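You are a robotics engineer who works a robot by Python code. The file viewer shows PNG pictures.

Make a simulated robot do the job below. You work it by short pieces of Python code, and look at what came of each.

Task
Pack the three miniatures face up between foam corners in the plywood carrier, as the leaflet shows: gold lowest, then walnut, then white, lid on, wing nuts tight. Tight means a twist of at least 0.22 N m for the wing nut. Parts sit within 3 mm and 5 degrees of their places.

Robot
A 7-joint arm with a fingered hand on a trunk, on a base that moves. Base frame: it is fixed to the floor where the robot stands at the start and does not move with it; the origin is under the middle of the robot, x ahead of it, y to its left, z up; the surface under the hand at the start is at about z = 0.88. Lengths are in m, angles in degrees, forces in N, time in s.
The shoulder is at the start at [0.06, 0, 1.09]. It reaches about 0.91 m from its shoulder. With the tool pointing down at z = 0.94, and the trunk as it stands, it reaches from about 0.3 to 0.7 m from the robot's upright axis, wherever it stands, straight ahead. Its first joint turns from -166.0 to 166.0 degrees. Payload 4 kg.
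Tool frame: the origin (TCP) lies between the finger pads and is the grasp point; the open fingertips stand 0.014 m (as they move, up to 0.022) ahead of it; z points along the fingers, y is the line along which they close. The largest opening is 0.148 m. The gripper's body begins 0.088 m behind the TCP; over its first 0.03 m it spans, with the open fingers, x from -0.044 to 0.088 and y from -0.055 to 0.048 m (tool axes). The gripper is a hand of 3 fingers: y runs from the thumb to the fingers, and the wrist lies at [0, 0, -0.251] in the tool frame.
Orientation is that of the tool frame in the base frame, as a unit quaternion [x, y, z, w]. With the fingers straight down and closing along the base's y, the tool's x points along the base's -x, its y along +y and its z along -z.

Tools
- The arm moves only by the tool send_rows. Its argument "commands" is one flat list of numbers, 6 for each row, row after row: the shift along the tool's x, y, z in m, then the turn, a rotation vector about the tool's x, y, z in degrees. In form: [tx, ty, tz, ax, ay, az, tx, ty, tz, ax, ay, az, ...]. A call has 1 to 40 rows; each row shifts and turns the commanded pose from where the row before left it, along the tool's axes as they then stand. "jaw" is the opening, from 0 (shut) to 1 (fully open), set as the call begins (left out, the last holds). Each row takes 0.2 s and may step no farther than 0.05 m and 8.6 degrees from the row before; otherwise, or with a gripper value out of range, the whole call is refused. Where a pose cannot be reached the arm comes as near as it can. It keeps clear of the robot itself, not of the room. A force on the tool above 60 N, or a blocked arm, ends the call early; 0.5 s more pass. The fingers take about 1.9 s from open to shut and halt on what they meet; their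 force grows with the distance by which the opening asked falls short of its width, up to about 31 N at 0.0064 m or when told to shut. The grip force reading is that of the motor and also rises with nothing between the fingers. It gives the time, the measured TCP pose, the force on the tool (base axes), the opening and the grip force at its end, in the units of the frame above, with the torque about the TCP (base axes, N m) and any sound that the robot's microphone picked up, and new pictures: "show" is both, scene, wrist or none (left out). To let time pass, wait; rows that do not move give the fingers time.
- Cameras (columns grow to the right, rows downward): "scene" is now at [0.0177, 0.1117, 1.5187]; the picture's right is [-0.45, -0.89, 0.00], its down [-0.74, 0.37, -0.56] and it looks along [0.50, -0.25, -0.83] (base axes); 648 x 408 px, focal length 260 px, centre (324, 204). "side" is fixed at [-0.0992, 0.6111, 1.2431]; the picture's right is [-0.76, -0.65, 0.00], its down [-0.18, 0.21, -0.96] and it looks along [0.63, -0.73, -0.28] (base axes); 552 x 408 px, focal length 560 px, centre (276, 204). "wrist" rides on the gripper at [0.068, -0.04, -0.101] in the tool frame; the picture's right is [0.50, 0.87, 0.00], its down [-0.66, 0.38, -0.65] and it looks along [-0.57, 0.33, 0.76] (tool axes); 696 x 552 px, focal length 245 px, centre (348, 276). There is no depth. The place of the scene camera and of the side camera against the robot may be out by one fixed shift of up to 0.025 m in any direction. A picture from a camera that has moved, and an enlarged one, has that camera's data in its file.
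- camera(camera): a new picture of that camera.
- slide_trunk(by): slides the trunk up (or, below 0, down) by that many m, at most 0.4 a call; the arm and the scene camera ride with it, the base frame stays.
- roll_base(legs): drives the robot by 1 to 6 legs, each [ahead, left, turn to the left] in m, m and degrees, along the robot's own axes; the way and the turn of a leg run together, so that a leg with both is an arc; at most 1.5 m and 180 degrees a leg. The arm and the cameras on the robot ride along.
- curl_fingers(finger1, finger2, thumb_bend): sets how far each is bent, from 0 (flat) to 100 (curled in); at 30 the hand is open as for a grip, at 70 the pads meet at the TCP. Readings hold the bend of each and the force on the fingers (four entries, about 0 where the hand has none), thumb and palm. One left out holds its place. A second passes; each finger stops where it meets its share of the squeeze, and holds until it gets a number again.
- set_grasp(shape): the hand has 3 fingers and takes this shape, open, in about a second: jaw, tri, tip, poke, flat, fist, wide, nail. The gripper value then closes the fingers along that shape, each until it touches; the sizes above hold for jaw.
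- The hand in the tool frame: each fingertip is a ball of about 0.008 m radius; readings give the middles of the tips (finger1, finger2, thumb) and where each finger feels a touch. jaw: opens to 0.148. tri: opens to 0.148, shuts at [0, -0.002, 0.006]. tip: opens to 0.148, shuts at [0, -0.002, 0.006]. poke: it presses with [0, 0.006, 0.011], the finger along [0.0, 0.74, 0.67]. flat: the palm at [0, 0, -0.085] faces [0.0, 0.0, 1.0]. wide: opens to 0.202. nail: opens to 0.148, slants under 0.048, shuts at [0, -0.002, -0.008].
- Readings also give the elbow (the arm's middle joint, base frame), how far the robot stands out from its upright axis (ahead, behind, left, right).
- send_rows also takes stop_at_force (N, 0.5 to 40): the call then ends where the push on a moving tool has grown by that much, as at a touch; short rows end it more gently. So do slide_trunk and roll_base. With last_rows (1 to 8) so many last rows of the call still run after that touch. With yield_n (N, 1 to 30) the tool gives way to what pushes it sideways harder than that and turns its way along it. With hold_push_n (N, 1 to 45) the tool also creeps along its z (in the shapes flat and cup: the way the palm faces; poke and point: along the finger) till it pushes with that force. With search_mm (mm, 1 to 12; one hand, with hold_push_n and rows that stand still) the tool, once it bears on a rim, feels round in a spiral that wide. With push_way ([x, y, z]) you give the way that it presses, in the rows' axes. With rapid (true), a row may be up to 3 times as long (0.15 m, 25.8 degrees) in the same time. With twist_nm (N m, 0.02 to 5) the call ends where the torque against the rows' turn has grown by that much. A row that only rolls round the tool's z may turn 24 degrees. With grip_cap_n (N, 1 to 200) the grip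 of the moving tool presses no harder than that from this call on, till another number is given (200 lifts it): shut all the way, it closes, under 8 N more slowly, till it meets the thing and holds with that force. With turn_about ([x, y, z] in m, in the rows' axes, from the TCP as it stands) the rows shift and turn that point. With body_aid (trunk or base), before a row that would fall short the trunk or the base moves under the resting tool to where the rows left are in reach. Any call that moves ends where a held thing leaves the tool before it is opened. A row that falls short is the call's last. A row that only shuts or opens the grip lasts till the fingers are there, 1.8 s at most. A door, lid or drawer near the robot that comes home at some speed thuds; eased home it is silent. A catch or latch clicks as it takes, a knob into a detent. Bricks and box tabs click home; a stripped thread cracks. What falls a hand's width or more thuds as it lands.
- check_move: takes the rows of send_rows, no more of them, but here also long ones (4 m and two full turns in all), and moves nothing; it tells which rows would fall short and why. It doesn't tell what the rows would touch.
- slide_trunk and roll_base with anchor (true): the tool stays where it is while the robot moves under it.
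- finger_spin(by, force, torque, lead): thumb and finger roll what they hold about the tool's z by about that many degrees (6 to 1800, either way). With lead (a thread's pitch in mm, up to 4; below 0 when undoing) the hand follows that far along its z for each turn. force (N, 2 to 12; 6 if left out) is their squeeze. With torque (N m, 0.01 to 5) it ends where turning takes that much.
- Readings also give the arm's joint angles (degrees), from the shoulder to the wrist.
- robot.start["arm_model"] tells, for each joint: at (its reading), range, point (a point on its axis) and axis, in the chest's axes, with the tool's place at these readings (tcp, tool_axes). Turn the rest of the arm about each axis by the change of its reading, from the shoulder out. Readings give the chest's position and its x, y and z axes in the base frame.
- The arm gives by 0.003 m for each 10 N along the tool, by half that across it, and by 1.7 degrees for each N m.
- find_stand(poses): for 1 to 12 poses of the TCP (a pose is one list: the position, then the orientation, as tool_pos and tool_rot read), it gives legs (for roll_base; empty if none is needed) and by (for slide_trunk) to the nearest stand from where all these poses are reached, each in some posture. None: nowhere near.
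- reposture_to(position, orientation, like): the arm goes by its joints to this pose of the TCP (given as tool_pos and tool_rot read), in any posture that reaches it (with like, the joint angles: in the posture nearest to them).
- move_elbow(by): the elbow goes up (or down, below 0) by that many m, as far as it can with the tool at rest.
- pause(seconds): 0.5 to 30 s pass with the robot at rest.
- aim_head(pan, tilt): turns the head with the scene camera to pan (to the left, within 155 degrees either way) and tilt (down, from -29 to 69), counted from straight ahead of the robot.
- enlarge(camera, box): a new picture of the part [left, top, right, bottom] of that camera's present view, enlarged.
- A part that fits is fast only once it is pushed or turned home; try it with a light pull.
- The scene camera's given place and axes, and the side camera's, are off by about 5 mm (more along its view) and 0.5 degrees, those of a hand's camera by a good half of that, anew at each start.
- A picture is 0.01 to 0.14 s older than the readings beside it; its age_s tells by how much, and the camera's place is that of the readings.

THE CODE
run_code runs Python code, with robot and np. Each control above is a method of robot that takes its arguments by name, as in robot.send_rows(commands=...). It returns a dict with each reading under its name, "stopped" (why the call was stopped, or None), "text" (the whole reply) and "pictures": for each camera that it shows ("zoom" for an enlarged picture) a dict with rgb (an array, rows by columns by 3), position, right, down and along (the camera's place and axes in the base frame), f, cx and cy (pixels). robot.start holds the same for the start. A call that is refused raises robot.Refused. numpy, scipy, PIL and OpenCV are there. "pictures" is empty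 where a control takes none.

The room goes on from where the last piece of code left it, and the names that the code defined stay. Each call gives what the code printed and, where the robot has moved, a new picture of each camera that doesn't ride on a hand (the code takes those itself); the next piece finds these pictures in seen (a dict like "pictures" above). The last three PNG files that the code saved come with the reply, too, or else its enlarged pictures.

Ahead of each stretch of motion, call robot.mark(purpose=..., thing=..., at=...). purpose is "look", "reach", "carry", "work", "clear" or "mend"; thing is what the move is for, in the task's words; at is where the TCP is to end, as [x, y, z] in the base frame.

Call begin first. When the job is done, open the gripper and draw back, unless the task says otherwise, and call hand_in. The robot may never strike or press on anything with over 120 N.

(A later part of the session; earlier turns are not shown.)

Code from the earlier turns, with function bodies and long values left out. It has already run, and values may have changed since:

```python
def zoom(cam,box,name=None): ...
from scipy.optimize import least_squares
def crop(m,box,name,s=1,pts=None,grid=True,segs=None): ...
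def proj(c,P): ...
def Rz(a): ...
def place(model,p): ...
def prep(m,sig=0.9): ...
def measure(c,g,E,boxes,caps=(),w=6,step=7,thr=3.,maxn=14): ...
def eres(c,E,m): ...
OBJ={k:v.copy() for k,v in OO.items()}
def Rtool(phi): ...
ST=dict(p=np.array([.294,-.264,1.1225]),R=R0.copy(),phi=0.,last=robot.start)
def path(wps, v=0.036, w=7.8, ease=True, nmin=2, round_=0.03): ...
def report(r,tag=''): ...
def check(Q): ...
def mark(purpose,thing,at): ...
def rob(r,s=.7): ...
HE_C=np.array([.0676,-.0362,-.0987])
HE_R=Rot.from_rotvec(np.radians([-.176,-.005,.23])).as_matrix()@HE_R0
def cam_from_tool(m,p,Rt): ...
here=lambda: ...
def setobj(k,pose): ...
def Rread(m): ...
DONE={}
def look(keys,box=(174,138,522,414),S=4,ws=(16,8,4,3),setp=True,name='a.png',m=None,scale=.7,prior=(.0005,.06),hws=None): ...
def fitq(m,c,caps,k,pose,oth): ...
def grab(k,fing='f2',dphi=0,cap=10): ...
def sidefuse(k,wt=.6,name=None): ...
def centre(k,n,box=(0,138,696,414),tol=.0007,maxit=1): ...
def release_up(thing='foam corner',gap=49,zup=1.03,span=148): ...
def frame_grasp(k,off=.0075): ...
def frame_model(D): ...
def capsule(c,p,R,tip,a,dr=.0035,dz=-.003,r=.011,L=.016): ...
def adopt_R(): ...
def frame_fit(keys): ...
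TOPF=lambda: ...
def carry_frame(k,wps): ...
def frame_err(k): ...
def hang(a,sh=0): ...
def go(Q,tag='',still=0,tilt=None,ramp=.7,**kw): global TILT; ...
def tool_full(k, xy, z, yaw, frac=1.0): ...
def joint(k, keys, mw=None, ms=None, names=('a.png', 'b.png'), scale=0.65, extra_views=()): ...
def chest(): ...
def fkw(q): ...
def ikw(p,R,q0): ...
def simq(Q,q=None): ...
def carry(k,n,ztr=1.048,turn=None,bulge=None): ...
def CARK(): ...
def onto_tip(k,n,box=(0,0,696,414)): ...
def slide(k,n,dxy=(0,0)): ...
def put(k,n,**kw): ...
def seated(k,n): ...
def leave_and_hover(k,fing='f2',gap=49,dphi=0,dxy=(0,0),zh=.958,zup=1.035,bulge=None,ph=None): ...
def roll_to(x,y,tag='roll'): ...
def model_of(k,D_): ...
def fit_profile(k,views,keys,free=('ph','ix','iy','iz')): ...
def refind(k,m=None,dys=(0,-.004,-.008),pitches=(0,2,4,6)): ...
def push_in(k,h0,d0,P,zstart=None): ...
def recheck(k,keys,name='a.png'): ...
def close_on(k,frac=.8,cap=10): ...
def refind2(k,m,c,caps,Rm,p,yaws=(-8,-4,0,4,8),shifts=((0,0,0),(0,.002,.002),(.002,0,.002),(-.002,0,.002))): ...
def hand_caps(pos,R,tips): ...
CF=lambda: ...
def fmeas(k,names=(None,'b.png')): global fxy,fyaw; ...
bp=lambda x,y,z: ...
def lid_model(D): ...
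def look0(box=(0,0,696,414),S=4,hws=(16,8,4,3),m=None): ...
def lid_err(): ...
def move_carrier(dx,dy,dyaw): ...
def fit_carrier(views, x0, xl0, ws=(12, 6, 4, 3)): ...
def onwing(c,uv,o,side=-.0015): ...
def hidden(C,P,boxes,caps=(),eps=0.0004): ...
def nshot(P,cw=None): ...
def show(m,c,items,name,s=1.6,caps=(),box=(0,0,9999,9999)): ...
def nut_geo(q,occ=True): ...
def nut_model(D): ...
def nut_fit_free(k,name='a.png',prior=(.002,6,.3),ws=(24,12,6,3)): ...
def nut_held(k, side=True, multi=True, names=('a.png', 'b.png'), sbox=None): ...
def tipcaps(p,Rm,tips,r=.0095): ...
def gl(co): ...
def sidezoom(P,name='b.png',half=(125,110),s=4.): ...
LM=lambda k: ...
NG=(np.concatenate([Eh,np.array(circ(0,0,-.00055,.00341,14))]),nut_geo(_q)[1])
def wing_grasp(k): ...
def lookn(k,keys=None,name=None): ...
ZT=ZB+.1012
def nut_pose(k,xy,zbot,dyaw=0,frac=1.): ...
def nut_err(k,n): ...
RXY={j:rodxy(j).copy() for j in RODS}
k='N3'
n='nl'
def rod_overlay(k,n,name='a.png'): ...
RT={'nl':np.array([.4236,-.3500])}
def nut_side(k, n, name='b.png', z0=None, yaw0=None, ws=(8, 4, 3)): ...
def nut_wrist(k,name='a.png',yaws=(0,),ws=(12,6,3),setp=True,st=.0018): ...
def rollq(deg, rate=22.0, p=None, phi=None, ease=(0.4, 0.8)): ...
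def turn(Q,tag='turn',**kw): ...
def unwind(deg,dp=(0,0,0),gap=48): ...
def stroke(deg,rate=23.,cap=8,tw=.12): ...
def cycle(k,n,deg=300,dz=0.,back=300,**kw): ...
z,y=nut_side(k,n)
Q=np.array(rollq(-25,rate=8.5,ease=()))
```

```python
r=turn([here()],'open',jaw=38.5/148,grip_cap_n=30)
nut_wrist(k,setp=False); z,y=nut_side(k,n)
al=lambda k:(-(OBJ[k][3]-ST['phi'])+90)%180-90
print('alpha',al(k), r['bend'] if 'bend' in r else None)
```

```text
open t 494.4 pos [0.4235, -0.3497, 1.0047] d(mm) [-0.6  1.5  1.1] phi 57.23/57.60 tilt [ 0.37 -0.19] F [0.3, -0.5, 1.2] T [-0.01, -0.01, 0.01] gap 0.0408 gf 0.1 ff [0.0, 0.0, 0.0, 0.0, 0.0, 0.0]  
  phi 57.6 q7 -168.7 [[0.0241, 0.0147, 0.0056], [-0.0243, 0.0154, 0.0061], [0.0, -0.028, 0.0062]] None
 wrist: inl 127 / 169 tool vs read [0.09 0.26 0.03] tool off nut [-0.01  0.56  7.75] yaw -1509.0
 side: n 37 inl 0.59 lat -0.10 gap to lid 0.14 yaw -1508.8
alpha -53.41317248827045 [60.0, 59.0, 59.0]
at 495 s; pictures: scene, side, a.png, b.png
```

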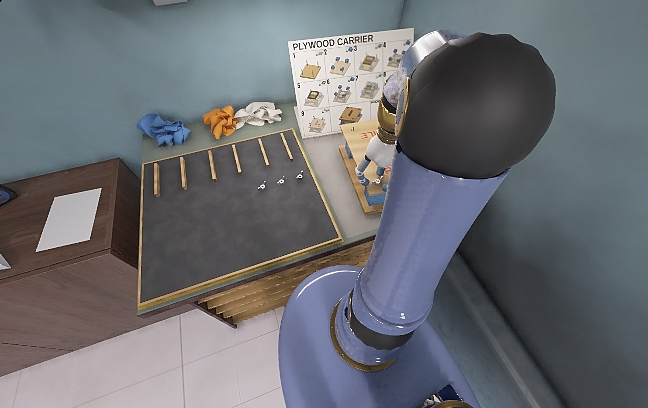

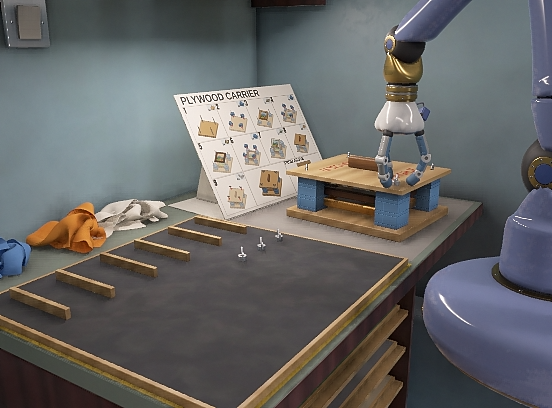

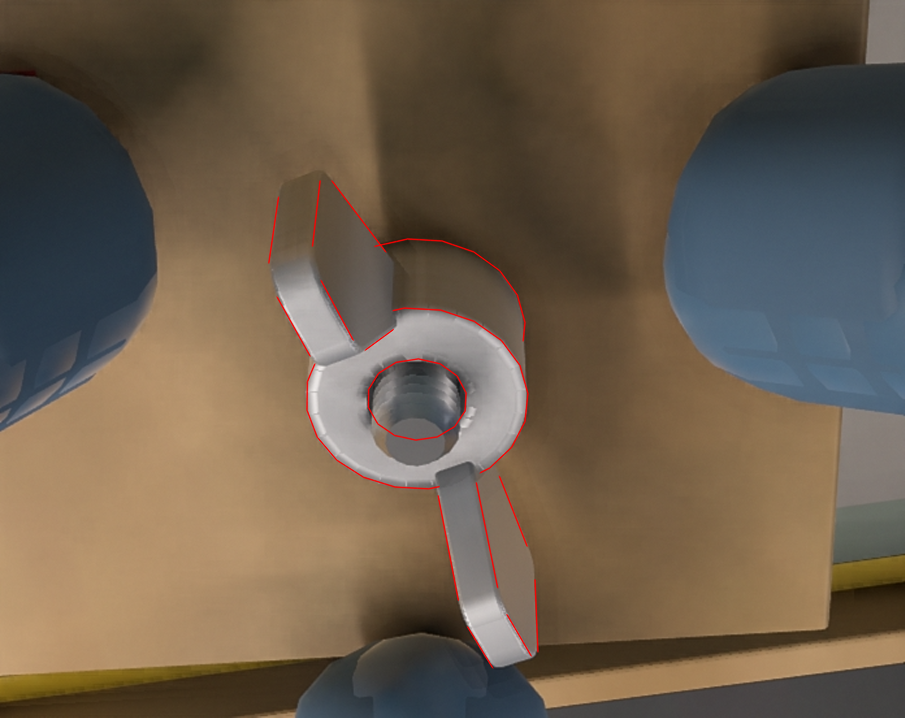

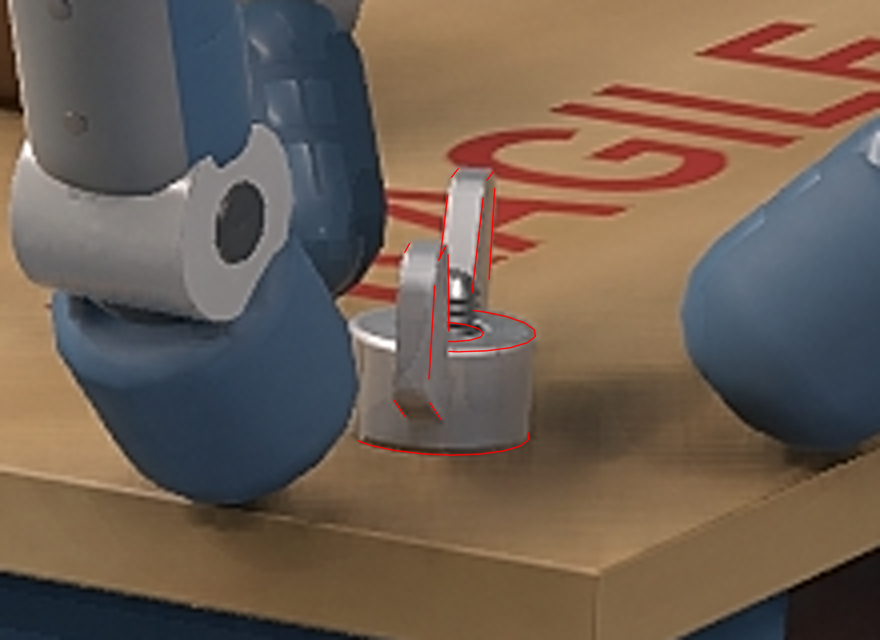

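```python
CC=np.array([.00303,-.01225,0])
def orbit(n,phi,z): 
    return np.r_[RT[n]-(Rtool(phi)@CC)[:2],z,phi]
def trod(r,n):
    F=np.array(r['ft_force']); T=np.array(r['wrist_torque']); d=ST['p'][:2]-RT[n]
    return T[2]+d[0]*F[1]-d[1]*F[0]
ST['p']=np.r_[RT[n]+[-.0000,.0002],1.0042]
T=orbit(n,ST['phi']-6,1.0052)
Q=path([T],v=.004,w=4,nmin=4); print(check(Q))
r=go(Q,'offset',tilt=(0,0),stop_at_force=5)
r=robot.curl_fingers(finger1=70.5); report(r,'curl'); print(r['fingertips'],r.get('touch'))
m=zoom('wrist',[280,180,396,272]); crop(m,[0,0,9999,9999],'a.png',1.3,grid=False);
ms,cs=sidezoom(np.r_[RXY[n],ZT-.003],'b.png')
```

```text
every row is in reach
offset t 496.1 pos [0.4155, -0.3399, 1.0041] d(mm) [-0.4  0.1 -1.1] phi 51.44/51.60 tilt [-0.05 -0.15] F [-0.2, -0.2, 0.3] T [-0.02, -0.03, 0.01] gap 0.0397 gf 0.1 ff [0.0, 0.1, 0.0, 0.0, 0.0, 0.0]  
curl t 497.0 pos [0.4156, -0.3399, 1.0042] d(mm) [-0.3  0.1 -1. ] phi 51.44/51.60 tilt [-0.05 -0.15] F [-0.5, -0.2, 0.5] T [-0.02, -0.01, 0.02] gap 0.0179 gf 0.1 ff [0.0, 0.1, 0.0, 0.0, 0.0, 0.0]  
[[0.0073, 0.0053, 0.006], [-0.0243, 0.0138, 0.0058], [0.0, -0.028, 0.0062]] None
at 497 s; pictures: scene, side, a.png, b.png
```

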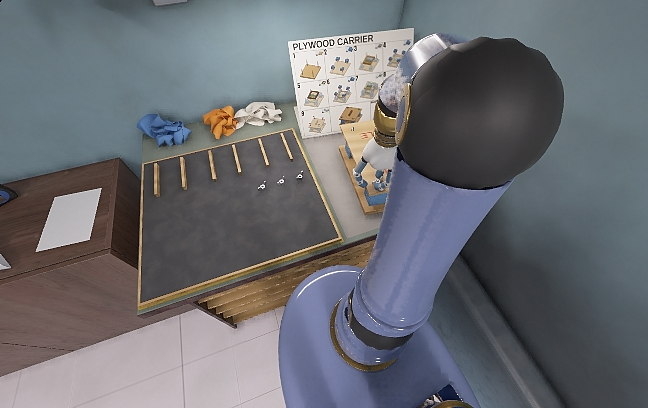

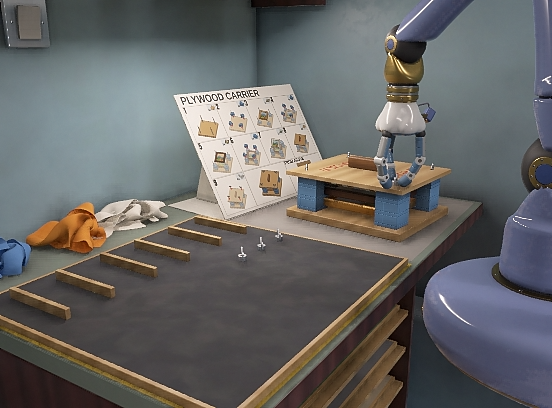

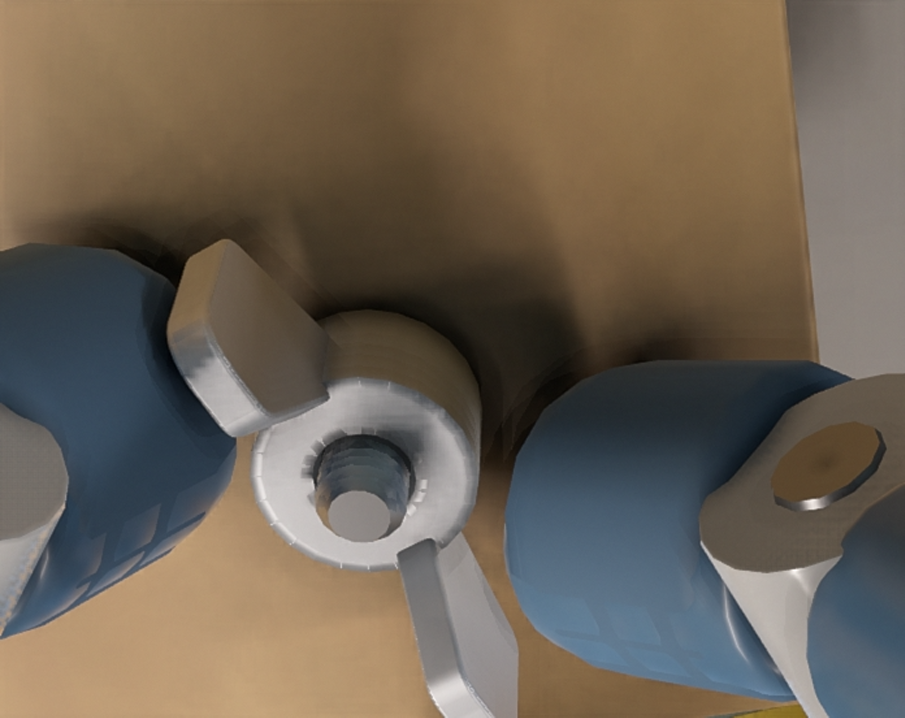

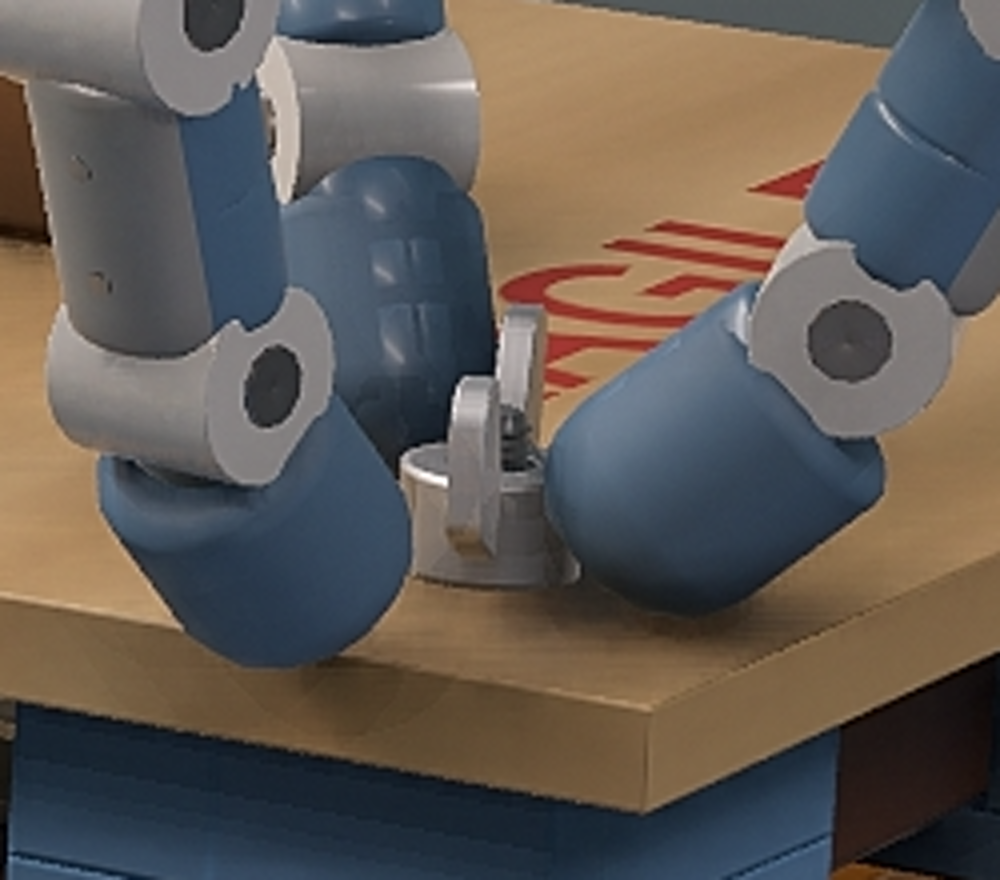

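```python
def nut_wrist(k,name='a.png',yaws=(0,),ws=(12,6,3),setp=True,st=.0018):
    r=ST['last']; p=np.array(r['tool_pos']); o=OBJ[k].copy()
    uv=proj(dict(R=HE_R@ST['R'].T,C=ST['p']+ST['R']@HE_C,f=244.7,cx=348,cy=276),o[:3]); l=float(round(uv[0]-58)); t=float(round(uv[1]-46))
    m=zoom('wrist',[l,t,l+116,t+92]); Rt=Rread(m)
    c=cam_from_tool(m,p,Rt); caps=tipcaps(p,Rt,r['fingertips']); best=None; pm=prep(m)
    ps=lambda x:(Rz(o[3]+x[3]),o[:3]+x[:3])
    for y0 in yaws:
      for dx,dy in ((0,0),(1,0),(-1,0),(0,1),(0,-1),(1,1),(-1,1),(1,-1),(-1,-1)):
        x=np.r_[dx*st,dy*st,0,y0]
        for w in ws:
            E,Bx=place(NG,ps(x)); q=measure(c,pm,E,Bx,caps,w=w)
            if q is None: break
            s=least_squares(lambda x:np.r_[rob(eres(c,place(NG,ps(x))[0],q),max(.7,w/5)),x[:3]/[.003,.003,.0001],(x[3]-y0)/20],x,x_scale=[.001]*3+[1],max_nfev=12); x=s.x
        if q is None: continue
        res=eres(c,place(NG,ps(x))[0],q); sc=np.sum(abs(res)<1)
        if best is None or sc>best[0]: best=(sc,len(res),x.copy())
    x=best[2]; pt=p-x[:3]
    if name: show(m,c,[(k,ps(x))],name,1.3,caps)
    OBJ[k][3]=o[3]+x[3]; Rn,tn=ps(x)
    print(' wrist: inl',best[0],'/',best[1],'tool vs read',np.round(-x[:3]*1e3,2),'tool off nut',np.round((pt-o[:3])*1e3,2),'vs cmd',np.round((pt-ST['p'])*1e3,1),'yaw %.1f alpha %.1f'%(OBJ[k][3],al(k)))
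    ST['tipsn']=np.array([Rn.T@(p+Rt@np.array(t)-tn) for t in r['fingertips']])*1e3
    if setp: ST['p']=pt
    return pt
nut_wrist(k,setp=False); print(np.round(ST['tipsn'],1))
```

```text
wrist: inl 129 / 192 tool vs read [ 0.89 -0.49  0.13] tool off nut [-7.11  9.61  7.34] vs cmd [ 0.6 -0.4 -0.9] yaw -1509.0 alpha -59.4
[[-12.4 -12.2   1.3]
 [-35.7  10.8   1.5]
 [ 12.6  11.    1.3]]
at 497 s; pictures: a.png
```

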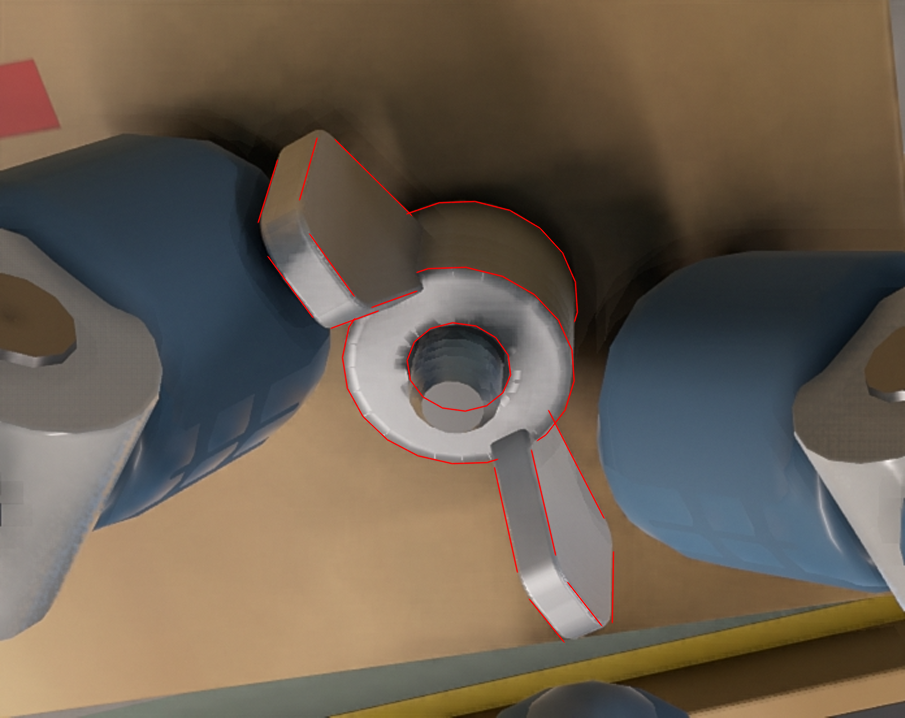

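```python
r=robot.curl_fingers(finger1=72); report(r,'curl'); print(r['fingertips'],r.get('touch'))
def tighten(k,n,deg,rate=3.,tw=.2):
    p0=ST['p'].copy(); ph=ST['phi']; d=np.r_[p0[:2]-RT[n],0]
    Q=[np.r_[np.r_[RT[n],p0[2]]+Rz(-a)@d,ph-a] for a in np.arange(rate,deg+.01,rate)]
    r=turn(Q,'tighten',twist_nm=tw); print('  about the rod %.3f'%trod(r,n), 'bend',r.get('bend')); return r
ST['p']=ST['p']+[.0004,-.0003,0]
r=tighten(k,n,45,3,.2)
nut_wrist(k,setp=False,yaws=(0,-12,-24)); print(np.round(ST['tipsn'],1))
ms,cs=sidezoom(np.r_[RXY[n],ZT-.003],'b.png')
```

```text
curl t 498.3 pos [0.4145, -0.3413, 1.0053] d(mm) [-1.4 -1.3  0.1] phi 51.44/51.60 tilt [-0.05 -0.15] F [-1.9, -1.3, -0.5] T [0.02, -0.02, -0.01] gap 0.0147 gf 1.2 ff [2.3, 0.1, 0.1, 0.0, 0.1, 0.0]  
[[0.0038, 0.0019, 0.0024], [-0.0243, 0.0138, 0.0058], [0.0001, -0.0271, 0.0055]] [[-0.0022, -0.0009, 0.0038], None, None]
tighten t 502.1 pos [0.4248, -0.3377, 1.0038] d(mm) [-0.5  0.3 -1.4] phi 6.77/6.60 tilt [0.11 0.12] F [-3.2, 0.9, 0.7] T [0.0, 0.02, 0.14] gap 0.0158 gf 5.4 ff [6.8, 0.0, 0.1, 0.1, 4.2, 0.1]  
  phi 6.6 q7 -116.0 [[0.0039, 0.0037, 0.0047], [-0.0243, 0.0138, 0.0058], [0.0005, -0.0283, 0.006]] [[-0.0007, 0.0015, 0.0053], None, [0.0064, -0.0261, 0.007]]
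  about the rod 0.180 bend [71.0, 59.0, 59.0]
 wrist: inl 56 / 107 tool vs read [-0.37 -0.34  0.06] tool off nut [ 0.83 11.96  6.88] vs cmd [-0.8 -0.1 -1.3] yaw -1532.5 alpha -80.9
[[-15.   -4.1   2.2]
 [-29.5  22.1   1. ]
 [ 16.    4.3   0.9]]
at 503 s; pictures: scene, side, a.png, b.png
```

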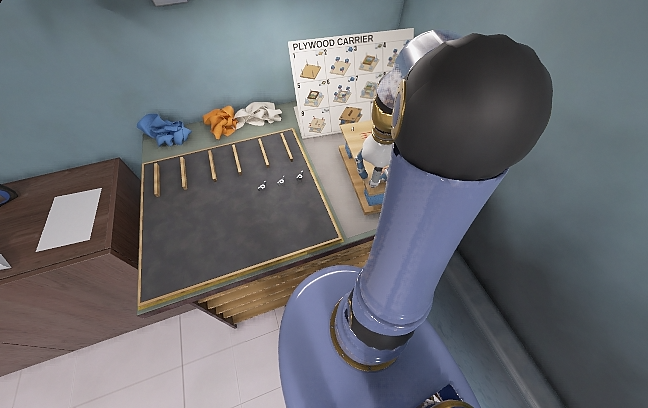

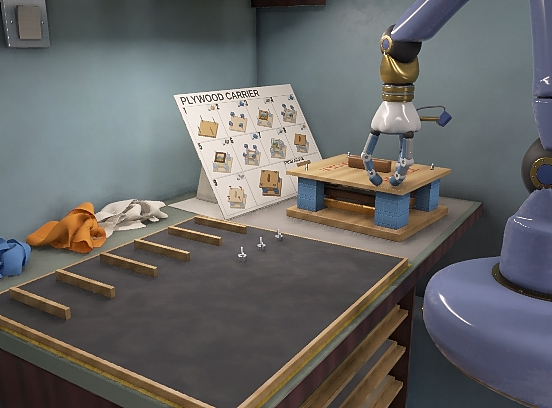

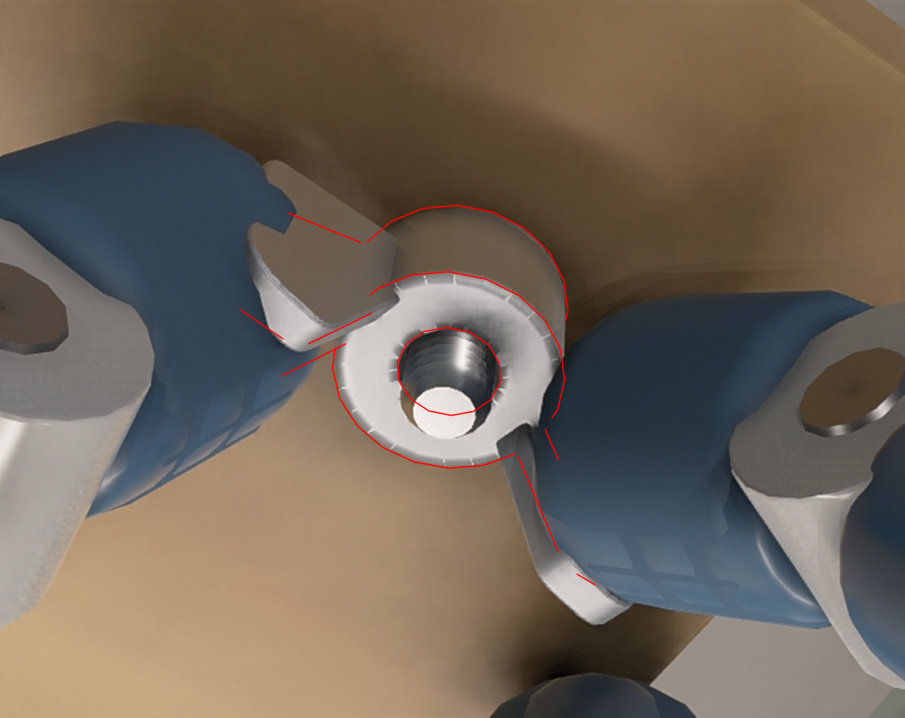

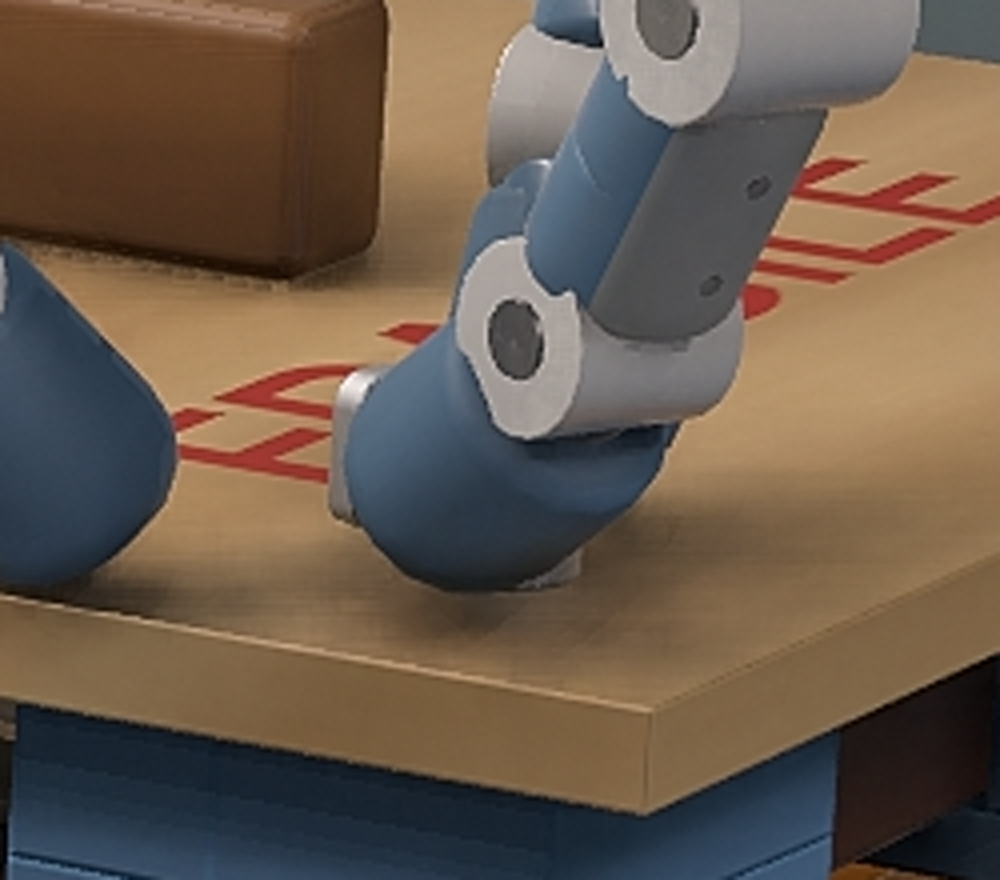

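```python
OBJ[k][3]=-1542.5
nut_wrist(k,setp=False,name=None); print(np.round(ST['tipsn'],1)); y0=OBJ[k][3]
r=tighten(k,n,39,3,.13)
OBJ[k][3]=ST['phi']+78-1620
nut_wrist(k,setp=False,yaws=(0,-6,6)); print(np.round(ST['tipsn'],1), OBJ[k][3]-y0)
ms,cs=sidezoom(np.r_[RXY[n],ZT-.003],'b.png')
```

```text
wrist: inl 70 / 142 tool vs read [-0.3  -0.59  0.09] tool off nut [ 0.9  11.71  6.91] vs cmd [-0.8 -0.3 -1.3] yaw -1543.8 alpha -69.6
[[-13.7  -6.9   2.2]
 [-33.   16.    1. ]
 [ 15.1   7.5   0.9]]
tighten t 506.9 pos [0.4303, -0.3421, 1.0038] d(mm) [-2.2 -0.4 -1.4] phi -28.49/-32.40 tilt [ 0.08 -0.14] F [-0.1, 2.2, 0.6] T [0.01, -0.02, 0.23] gap 0.017 gf 8.8 ff [9.4, 0.0, 0.1, 0.1, 7.8, 0.1] STOP stopped in row 13: the torque grew by the amount asked; the commanded pose is now the measured one
  phi -28.5 q7 -81.5 [[0.0052, 0.0031, 0.0053], [-0.0243, 0.0138, 0.0058], [0.0005, -0.0283, 0.006]] [[-0.0001, 0.0011, 0.0051], None, [0.0049, -0.0271, 0.0063]]
  about the rod 0.246 bend [71.0, 59.0, 59.0]
 wrist: inl 91 / 144 tool vs read [1.19 0.68 0.08] tool off nut [7.89 8.58 6.9 ] vs cmd [1.2 0.7 0.1] yaw -1575.1 alpha -73.4
[[-13.1  -6.4   1.6]
 [-31.8  18.8   1. ]
 [ 15.6   7.    0.8]] -31.235118444451473
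at 507 s; pictures: scene, side, a.png, b.png
```

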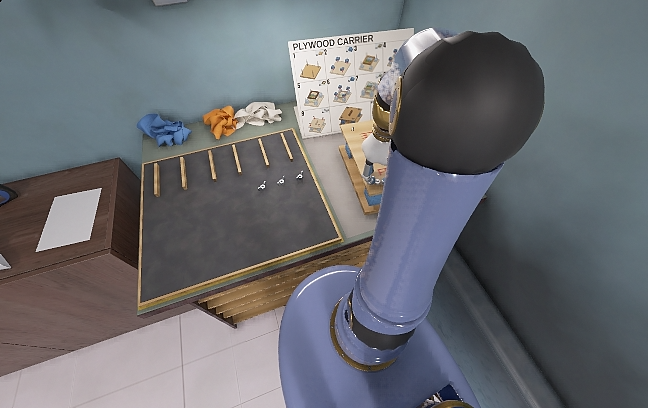

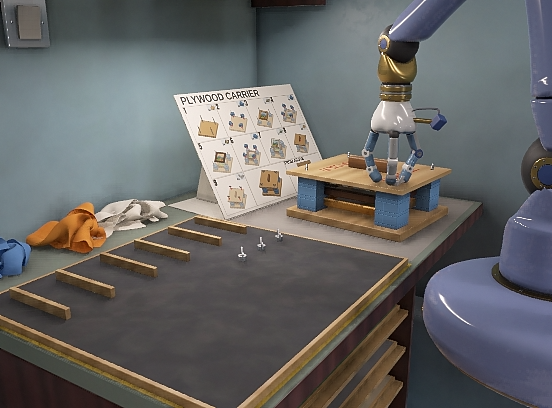

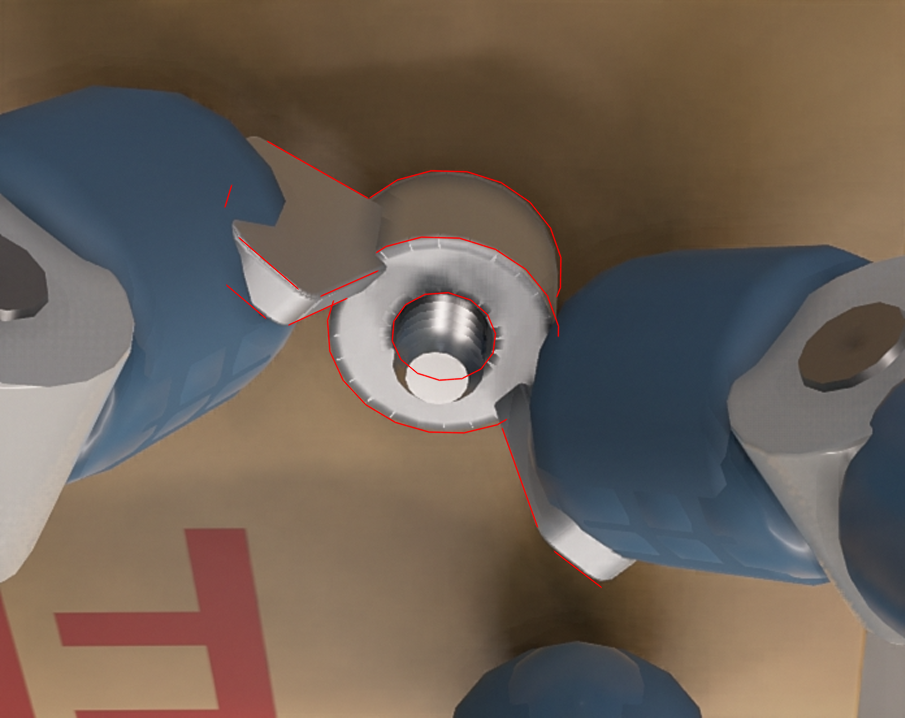

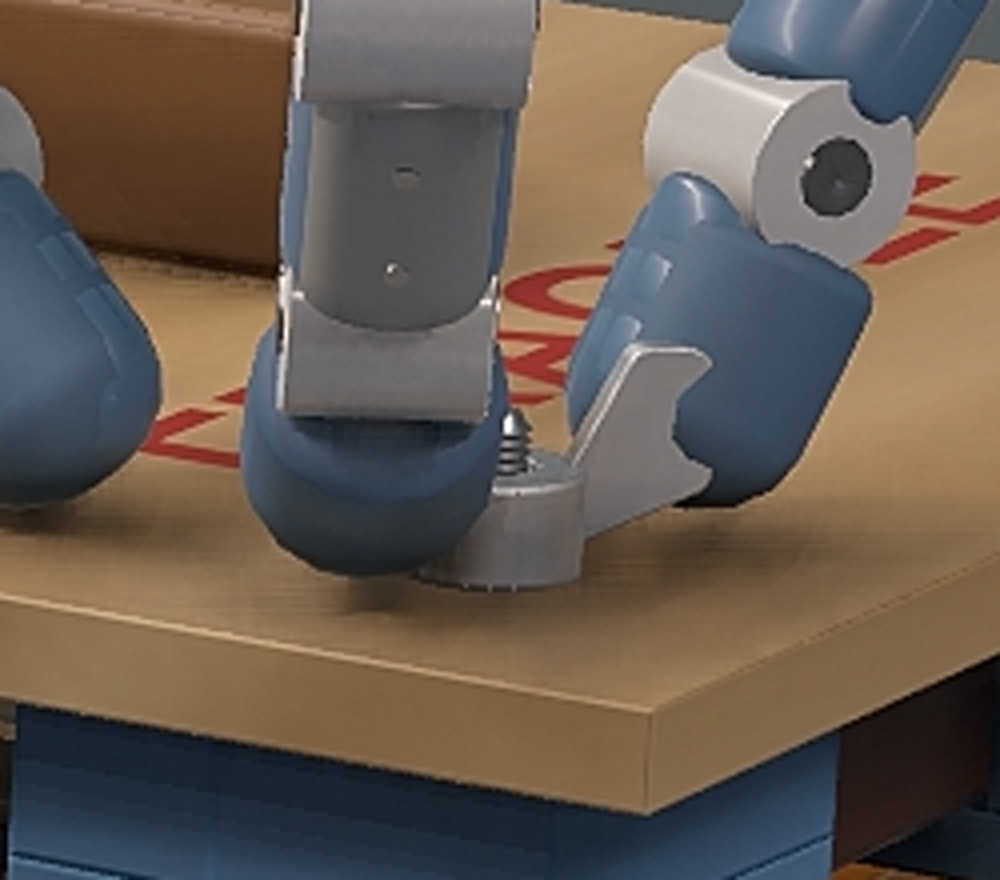

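```python
ST['p']=ST['p']+[.0008,.0004,0]
r=tighten(k,n,15,3,.12)
OBJ[k][3]-=13
nut_wrist(k,setp=False); print(np.round(ST['tipsn'],1))
ff=r['finger forces']; print('from fingers %.3f'%((ff[0]*abs(ST['tipsn'][0,0])+ff[4]*abs(ST['tipsn'][2,0]))/1e3))
```

```text
tighten t 509.0 pos [0.433, -0.3446, 1.0042] d(mm) [ 0.  -0.7  0.4] phi -43.33/-43.49 tilt [0.04 0.11] F [1.7, 0.6, 0.3] T [-0.02, 0.01, 0.32] gap 0.0172 gf 10.0 ff [9.8, 0.0, 0.0, 0.0, 10.3, 0.0]  
  phi -43.5 q7 -67.1 [[0.0071, 0.0029, 0.0038], [-0.0243, 0.0138, 0.0058], [0.0005, -0.0283, 0.006]] [[0.0022, 0.0017, 0.0044], None, [0.0051, -0.027, 0.0059]]
  about the rod 0.315 bend [70.0, 59.0, 59.0]
 wrist: inl 100 / 146 tool vs read [0.75 0.18 0.08] tool off nut [10.15  5.58  7.3 ] vs cmd [ 0.8 -0.5  0.5] yaw -1584.7 alpha -78.8
[[-12.9  -6.2   3.5]
 [-29.9  22.4   1.5]
 [ 16.3   6.5   1.3]]
from fingers 0.295
at 509 s; pictures: scene, side, a.png
```

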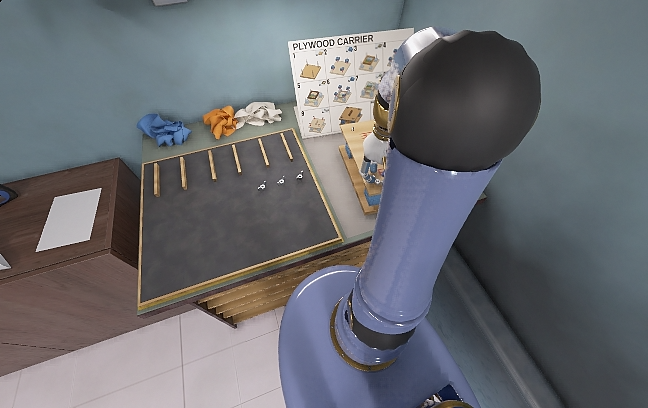

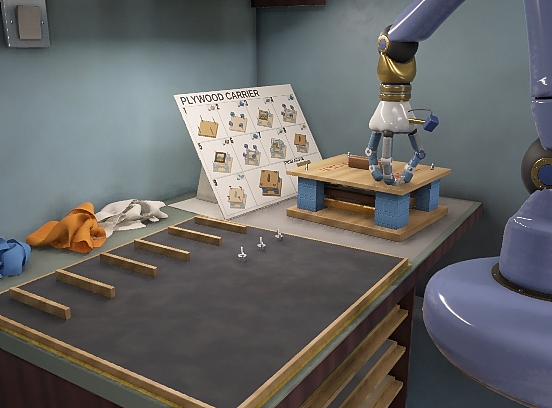

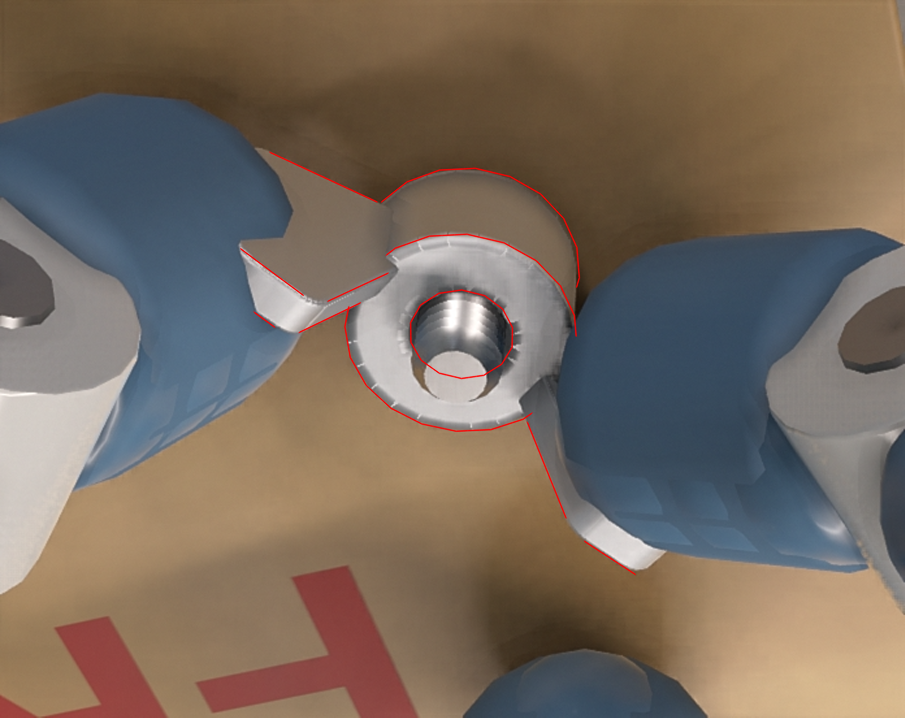

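```python
def ease_off(n,deg=16,up=.004):
    p0=ST['p'].copy(); ph=ST['phi']; d=np.r_[p0[:2]-RT[n],0]
    return [np.r_[np.r_[RT[n],p0[2]+u]+Rz(a)@d,ph+a] for a,u in ((deg/2,0),(deg,up*.25),(deg,up))]
mark('clear','wing nut',ST['p']+[0,0,.064])
r=go(ease_off(n),'off',jaw=70/148)
r=robot.slide_trunk(by=.06); ST['p']=ST['p']+[0,0,.06]; report(r,'trunk'); print(r['joint angles'],r['chest position'])
z,y=nut_side(k,n); OBJ[k][2]=z
if isinstance(DONE,set): DONE.add(k)
else: DONE.append(k)
TIGHT={'N3':(.31,y)}
print(DONE)
```

```text
off t 510.3 pos [0.4302, -0.3422, 1.0104] d(mm) [-0.8 -0.6  2.6] phi -27.88/-27.49 tilt [0.03 0.11] F [0.3, 0.3, -0.5] T [-0.01, -0.03, 0.01] gap 0.0649 gf 0.1 ff [0.0, 0.1, 0.1, 0.0, 0.0, 0.0]  
trunk t 511.6 pos [0.4308, -0.342, 1.0689] d(mm) [-0.2 -0.4  1.1] phi -27.88/-27.49 tilt [0.03 0.11] F [0.4, 0.6, -0.3] T [0.01, 0.02, 0.0] gap 0.0703 gf 0.1 ff [0.0, 0.0, 0.1, 0.0, 0.1, 0.0]  
[23.3, 5.3, -10.7, 120.2, 1.1, 54.6, -81.7] [0.0391, -0.2455, 1.1457]
 side: n 69 inl 0.68 lat -0.24 gap to lid -0.09 yaw -1585.5
Traceback (most recent call last):
  File "code180", line 9, in <module>
    else: DONE.append(k)
          ^^^^^^^^^^^
AttributeError: 'dict' object has no attribute 'append'
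at 512 s; pictures: scene, side, b.png
```

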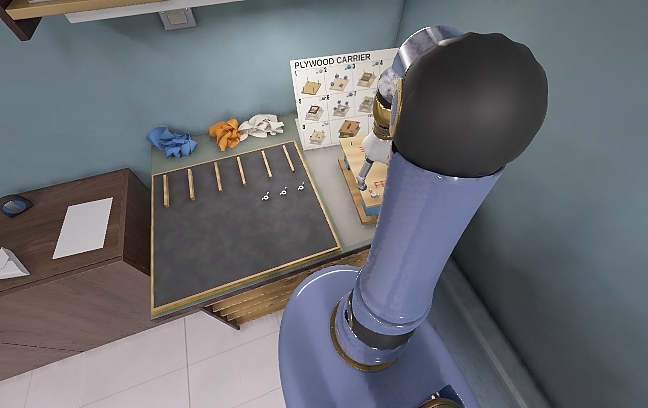

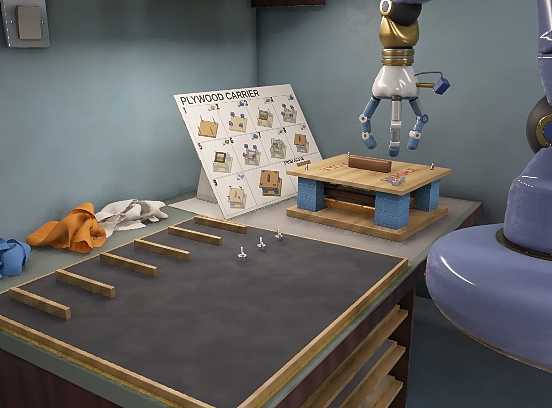

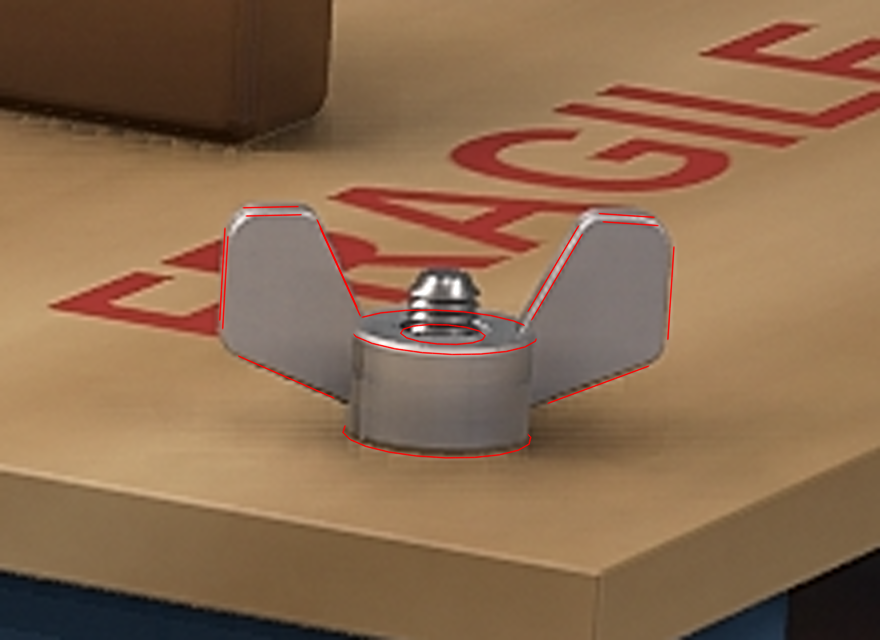

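```python
print(list(DONE.items())[-1])
DONE['N3']=OBJ['N3'].copy(); TIGHT={'N3':(.31,y)}
def to_nut(k,via):
    xy,ph=wing_grasp(k); ph=ph+360*round((48-ph)/360); T=np.r_[xy,.936,ph]
    mark('reach','wing nut',np.r_[xy,.911])
    W=[np.r_[v,ST['phi']+(ph-ST['phi'])*f] for v,f in via]+[np.r_[xy-[.002,.006],.975,ph],T]
    Q=path(W,v=.036,w=8.2,round_=.05); c_=check(Q); print(len(Q),c_,simq(Q))
    assert 'every row' in c_
    r=go(Q,'to '+k,tilt=(0,0),jaw=70/148,grip_cap_n=12)
    look(LM(k),box=(0,0,696,414),name='c.png',scale=.4); ps=nut_fit_free(k); o=OBJ[k].copy(); setobj(k,ps); print(' nut',OBJ[k],'moved',np.round((OBJ[k]-o)*[1e3,1e3,1e3,1],1))
k='N2'; n='fr'
to_nut(k,[((.51,-.215,1.055),.75)])
```

```text
('lid', 4)
13 every row is in reach (array([  11.,   35.,    7.,  103.,   -6.,   42., -124.]), 0.0)
to N2 t 514.6 pos [0.5579, -0.153, 0.9386] d(mm) [ 2.5 -2.2  2.6] phi 48.16/48.50 tilt [-0.09  0.21] F [0.1, -0.2, -0.1] T [0.02, 0.02, 0.0] gap 0.0703 gf 0.0 ff [0.1, 0.0, 0.0, 0.1, 0.1, 0.0]  
 locate n 160 inl 0.90 med 0.38 d [-0.6   0.94  0.4 ] [ 0.   -0.03  0.03] sd [0.18 0.21 0.28] [0.051 0.051 0.049]
 tool [ 0.5569 -0.1524  0.9393] vs cmd [ 1.57 -1.54  3.27] vs read [-0.7  1.   0.4] phi 48.24/48.50 tilt [-0.02  0.13]
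 fit N2 n 170 inl 0.84 d [ 0.1  -0.35 -0.08] [ 0.17 -0.02 -0.36] sd [0.04 0.12 0.23] [0.17 0.18 0.15]
 nut [  0.562   -0.1569   0.9017 -41.8583] moved [ 0.1 -0.4 -0.1 -0.4]
at 515 s; pictures: scene, side, c.png, a.png
```

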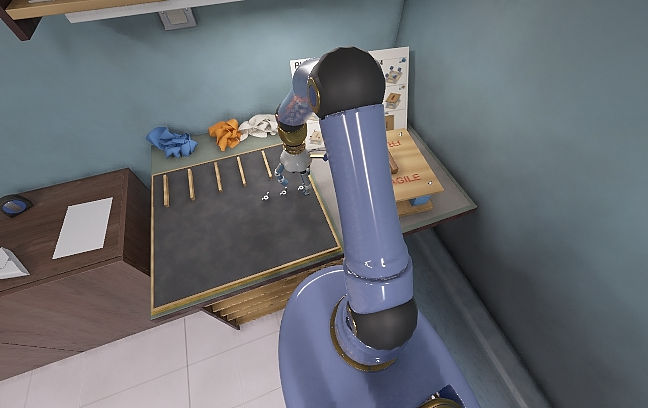

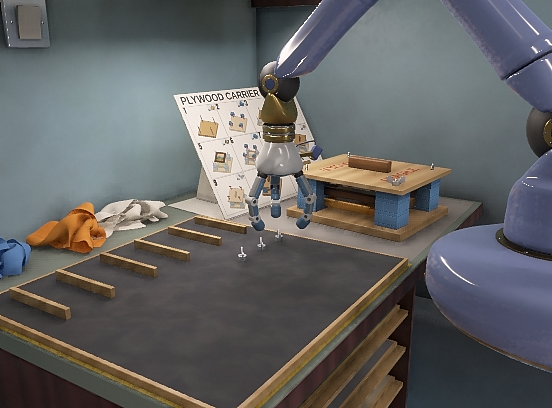

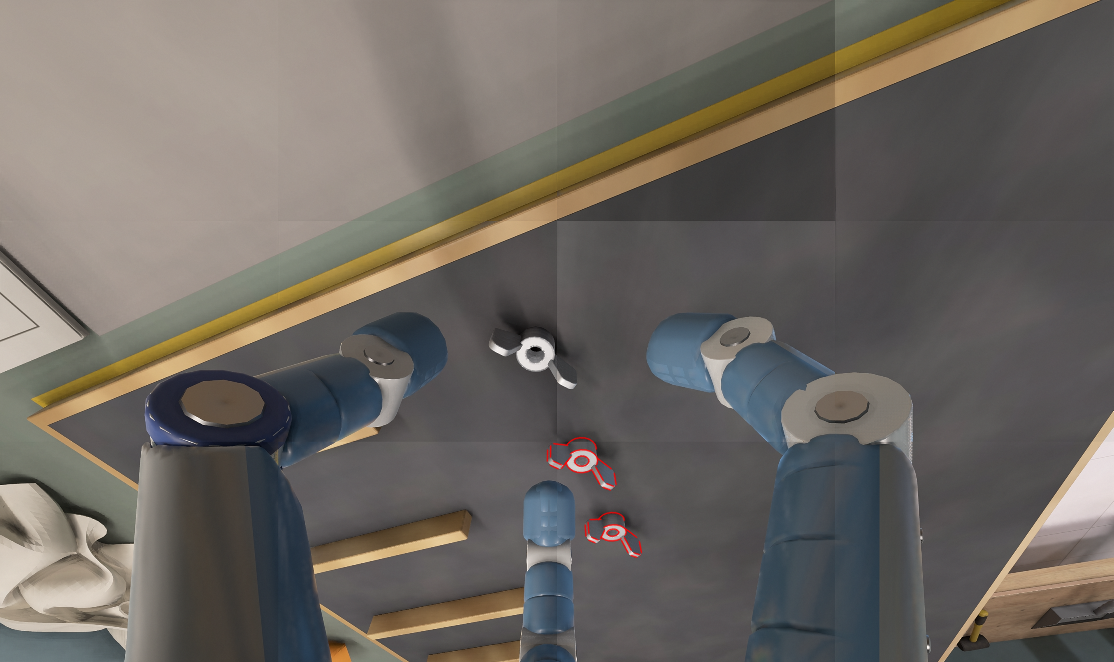

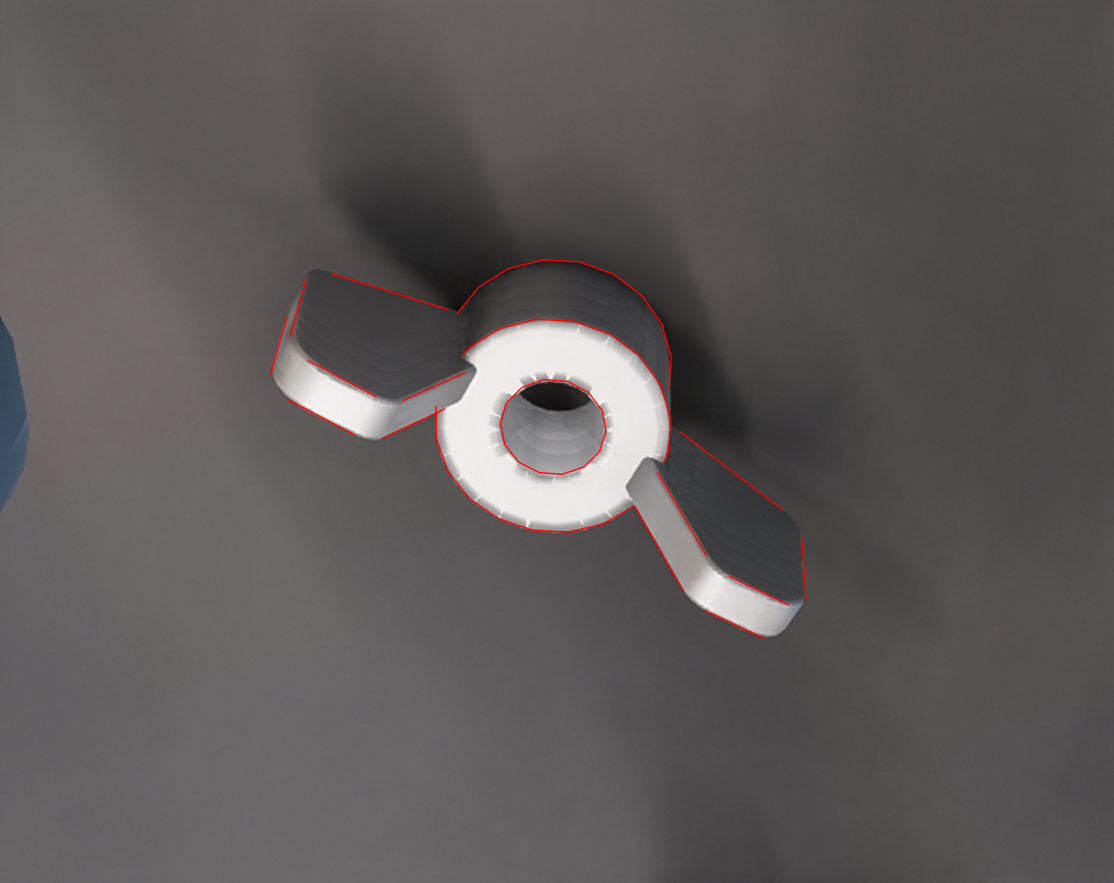

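```python
DONE['N3']=5
def pick_nut(k,pre=True,z=.9110):
    if pre:
        r=robot.curl_fingers(finger1=63.5,finger2=63.5); ST['last']=r; print(r['fingertips'])
    xy,ph=wing_grasp(k); ph=ph+360*round((48-ph)/360); T=np.r_[xy,z,ph]
    Q=path([np.r_[xy,z+.014,ph],T],v=.008,round_=.006,nmin=4)
    r=go(Q,'down',stop_at_force=4)
    nut_wrist(k,setp=False,st=.0012); print(np.round(ST['tipsn'],1))
    return r
r=pick_nut(k)
```

```text
[[0.02, 0.0121, 0.0073], [-0.0223, 0.0124, 0.0077], [-0.0001, -0.0431, 0.0063]]
down t 517.4 pos [0.5547, -0.1501, 0.9097] d(mm) [-0.8  1.  -1.3] phi 47.65/48.14 tilt [-0.09  0.21] F [0.4, -0.2, -0.3] T [0.02, -0.02, 0.01] gap 0.0417 gf 0.1 ff [0.0, 0.1, 0.0, 0.0, 0.1, 0.0]  
 wrist: inl 150 / 202 tool vs read [-0.11  0.01  0.04] tool off nut [-7.4   6.85  8.01] vs cmd [-0.9  1.  -1.3] yaw -42.1 alpha -89.8
[[-21.1 -18.    2.5]
 [-20.3  18.9   1.4]
 [ 33.    0.    1.6]]
at 517 s; pictures: scene, side, a.png
```

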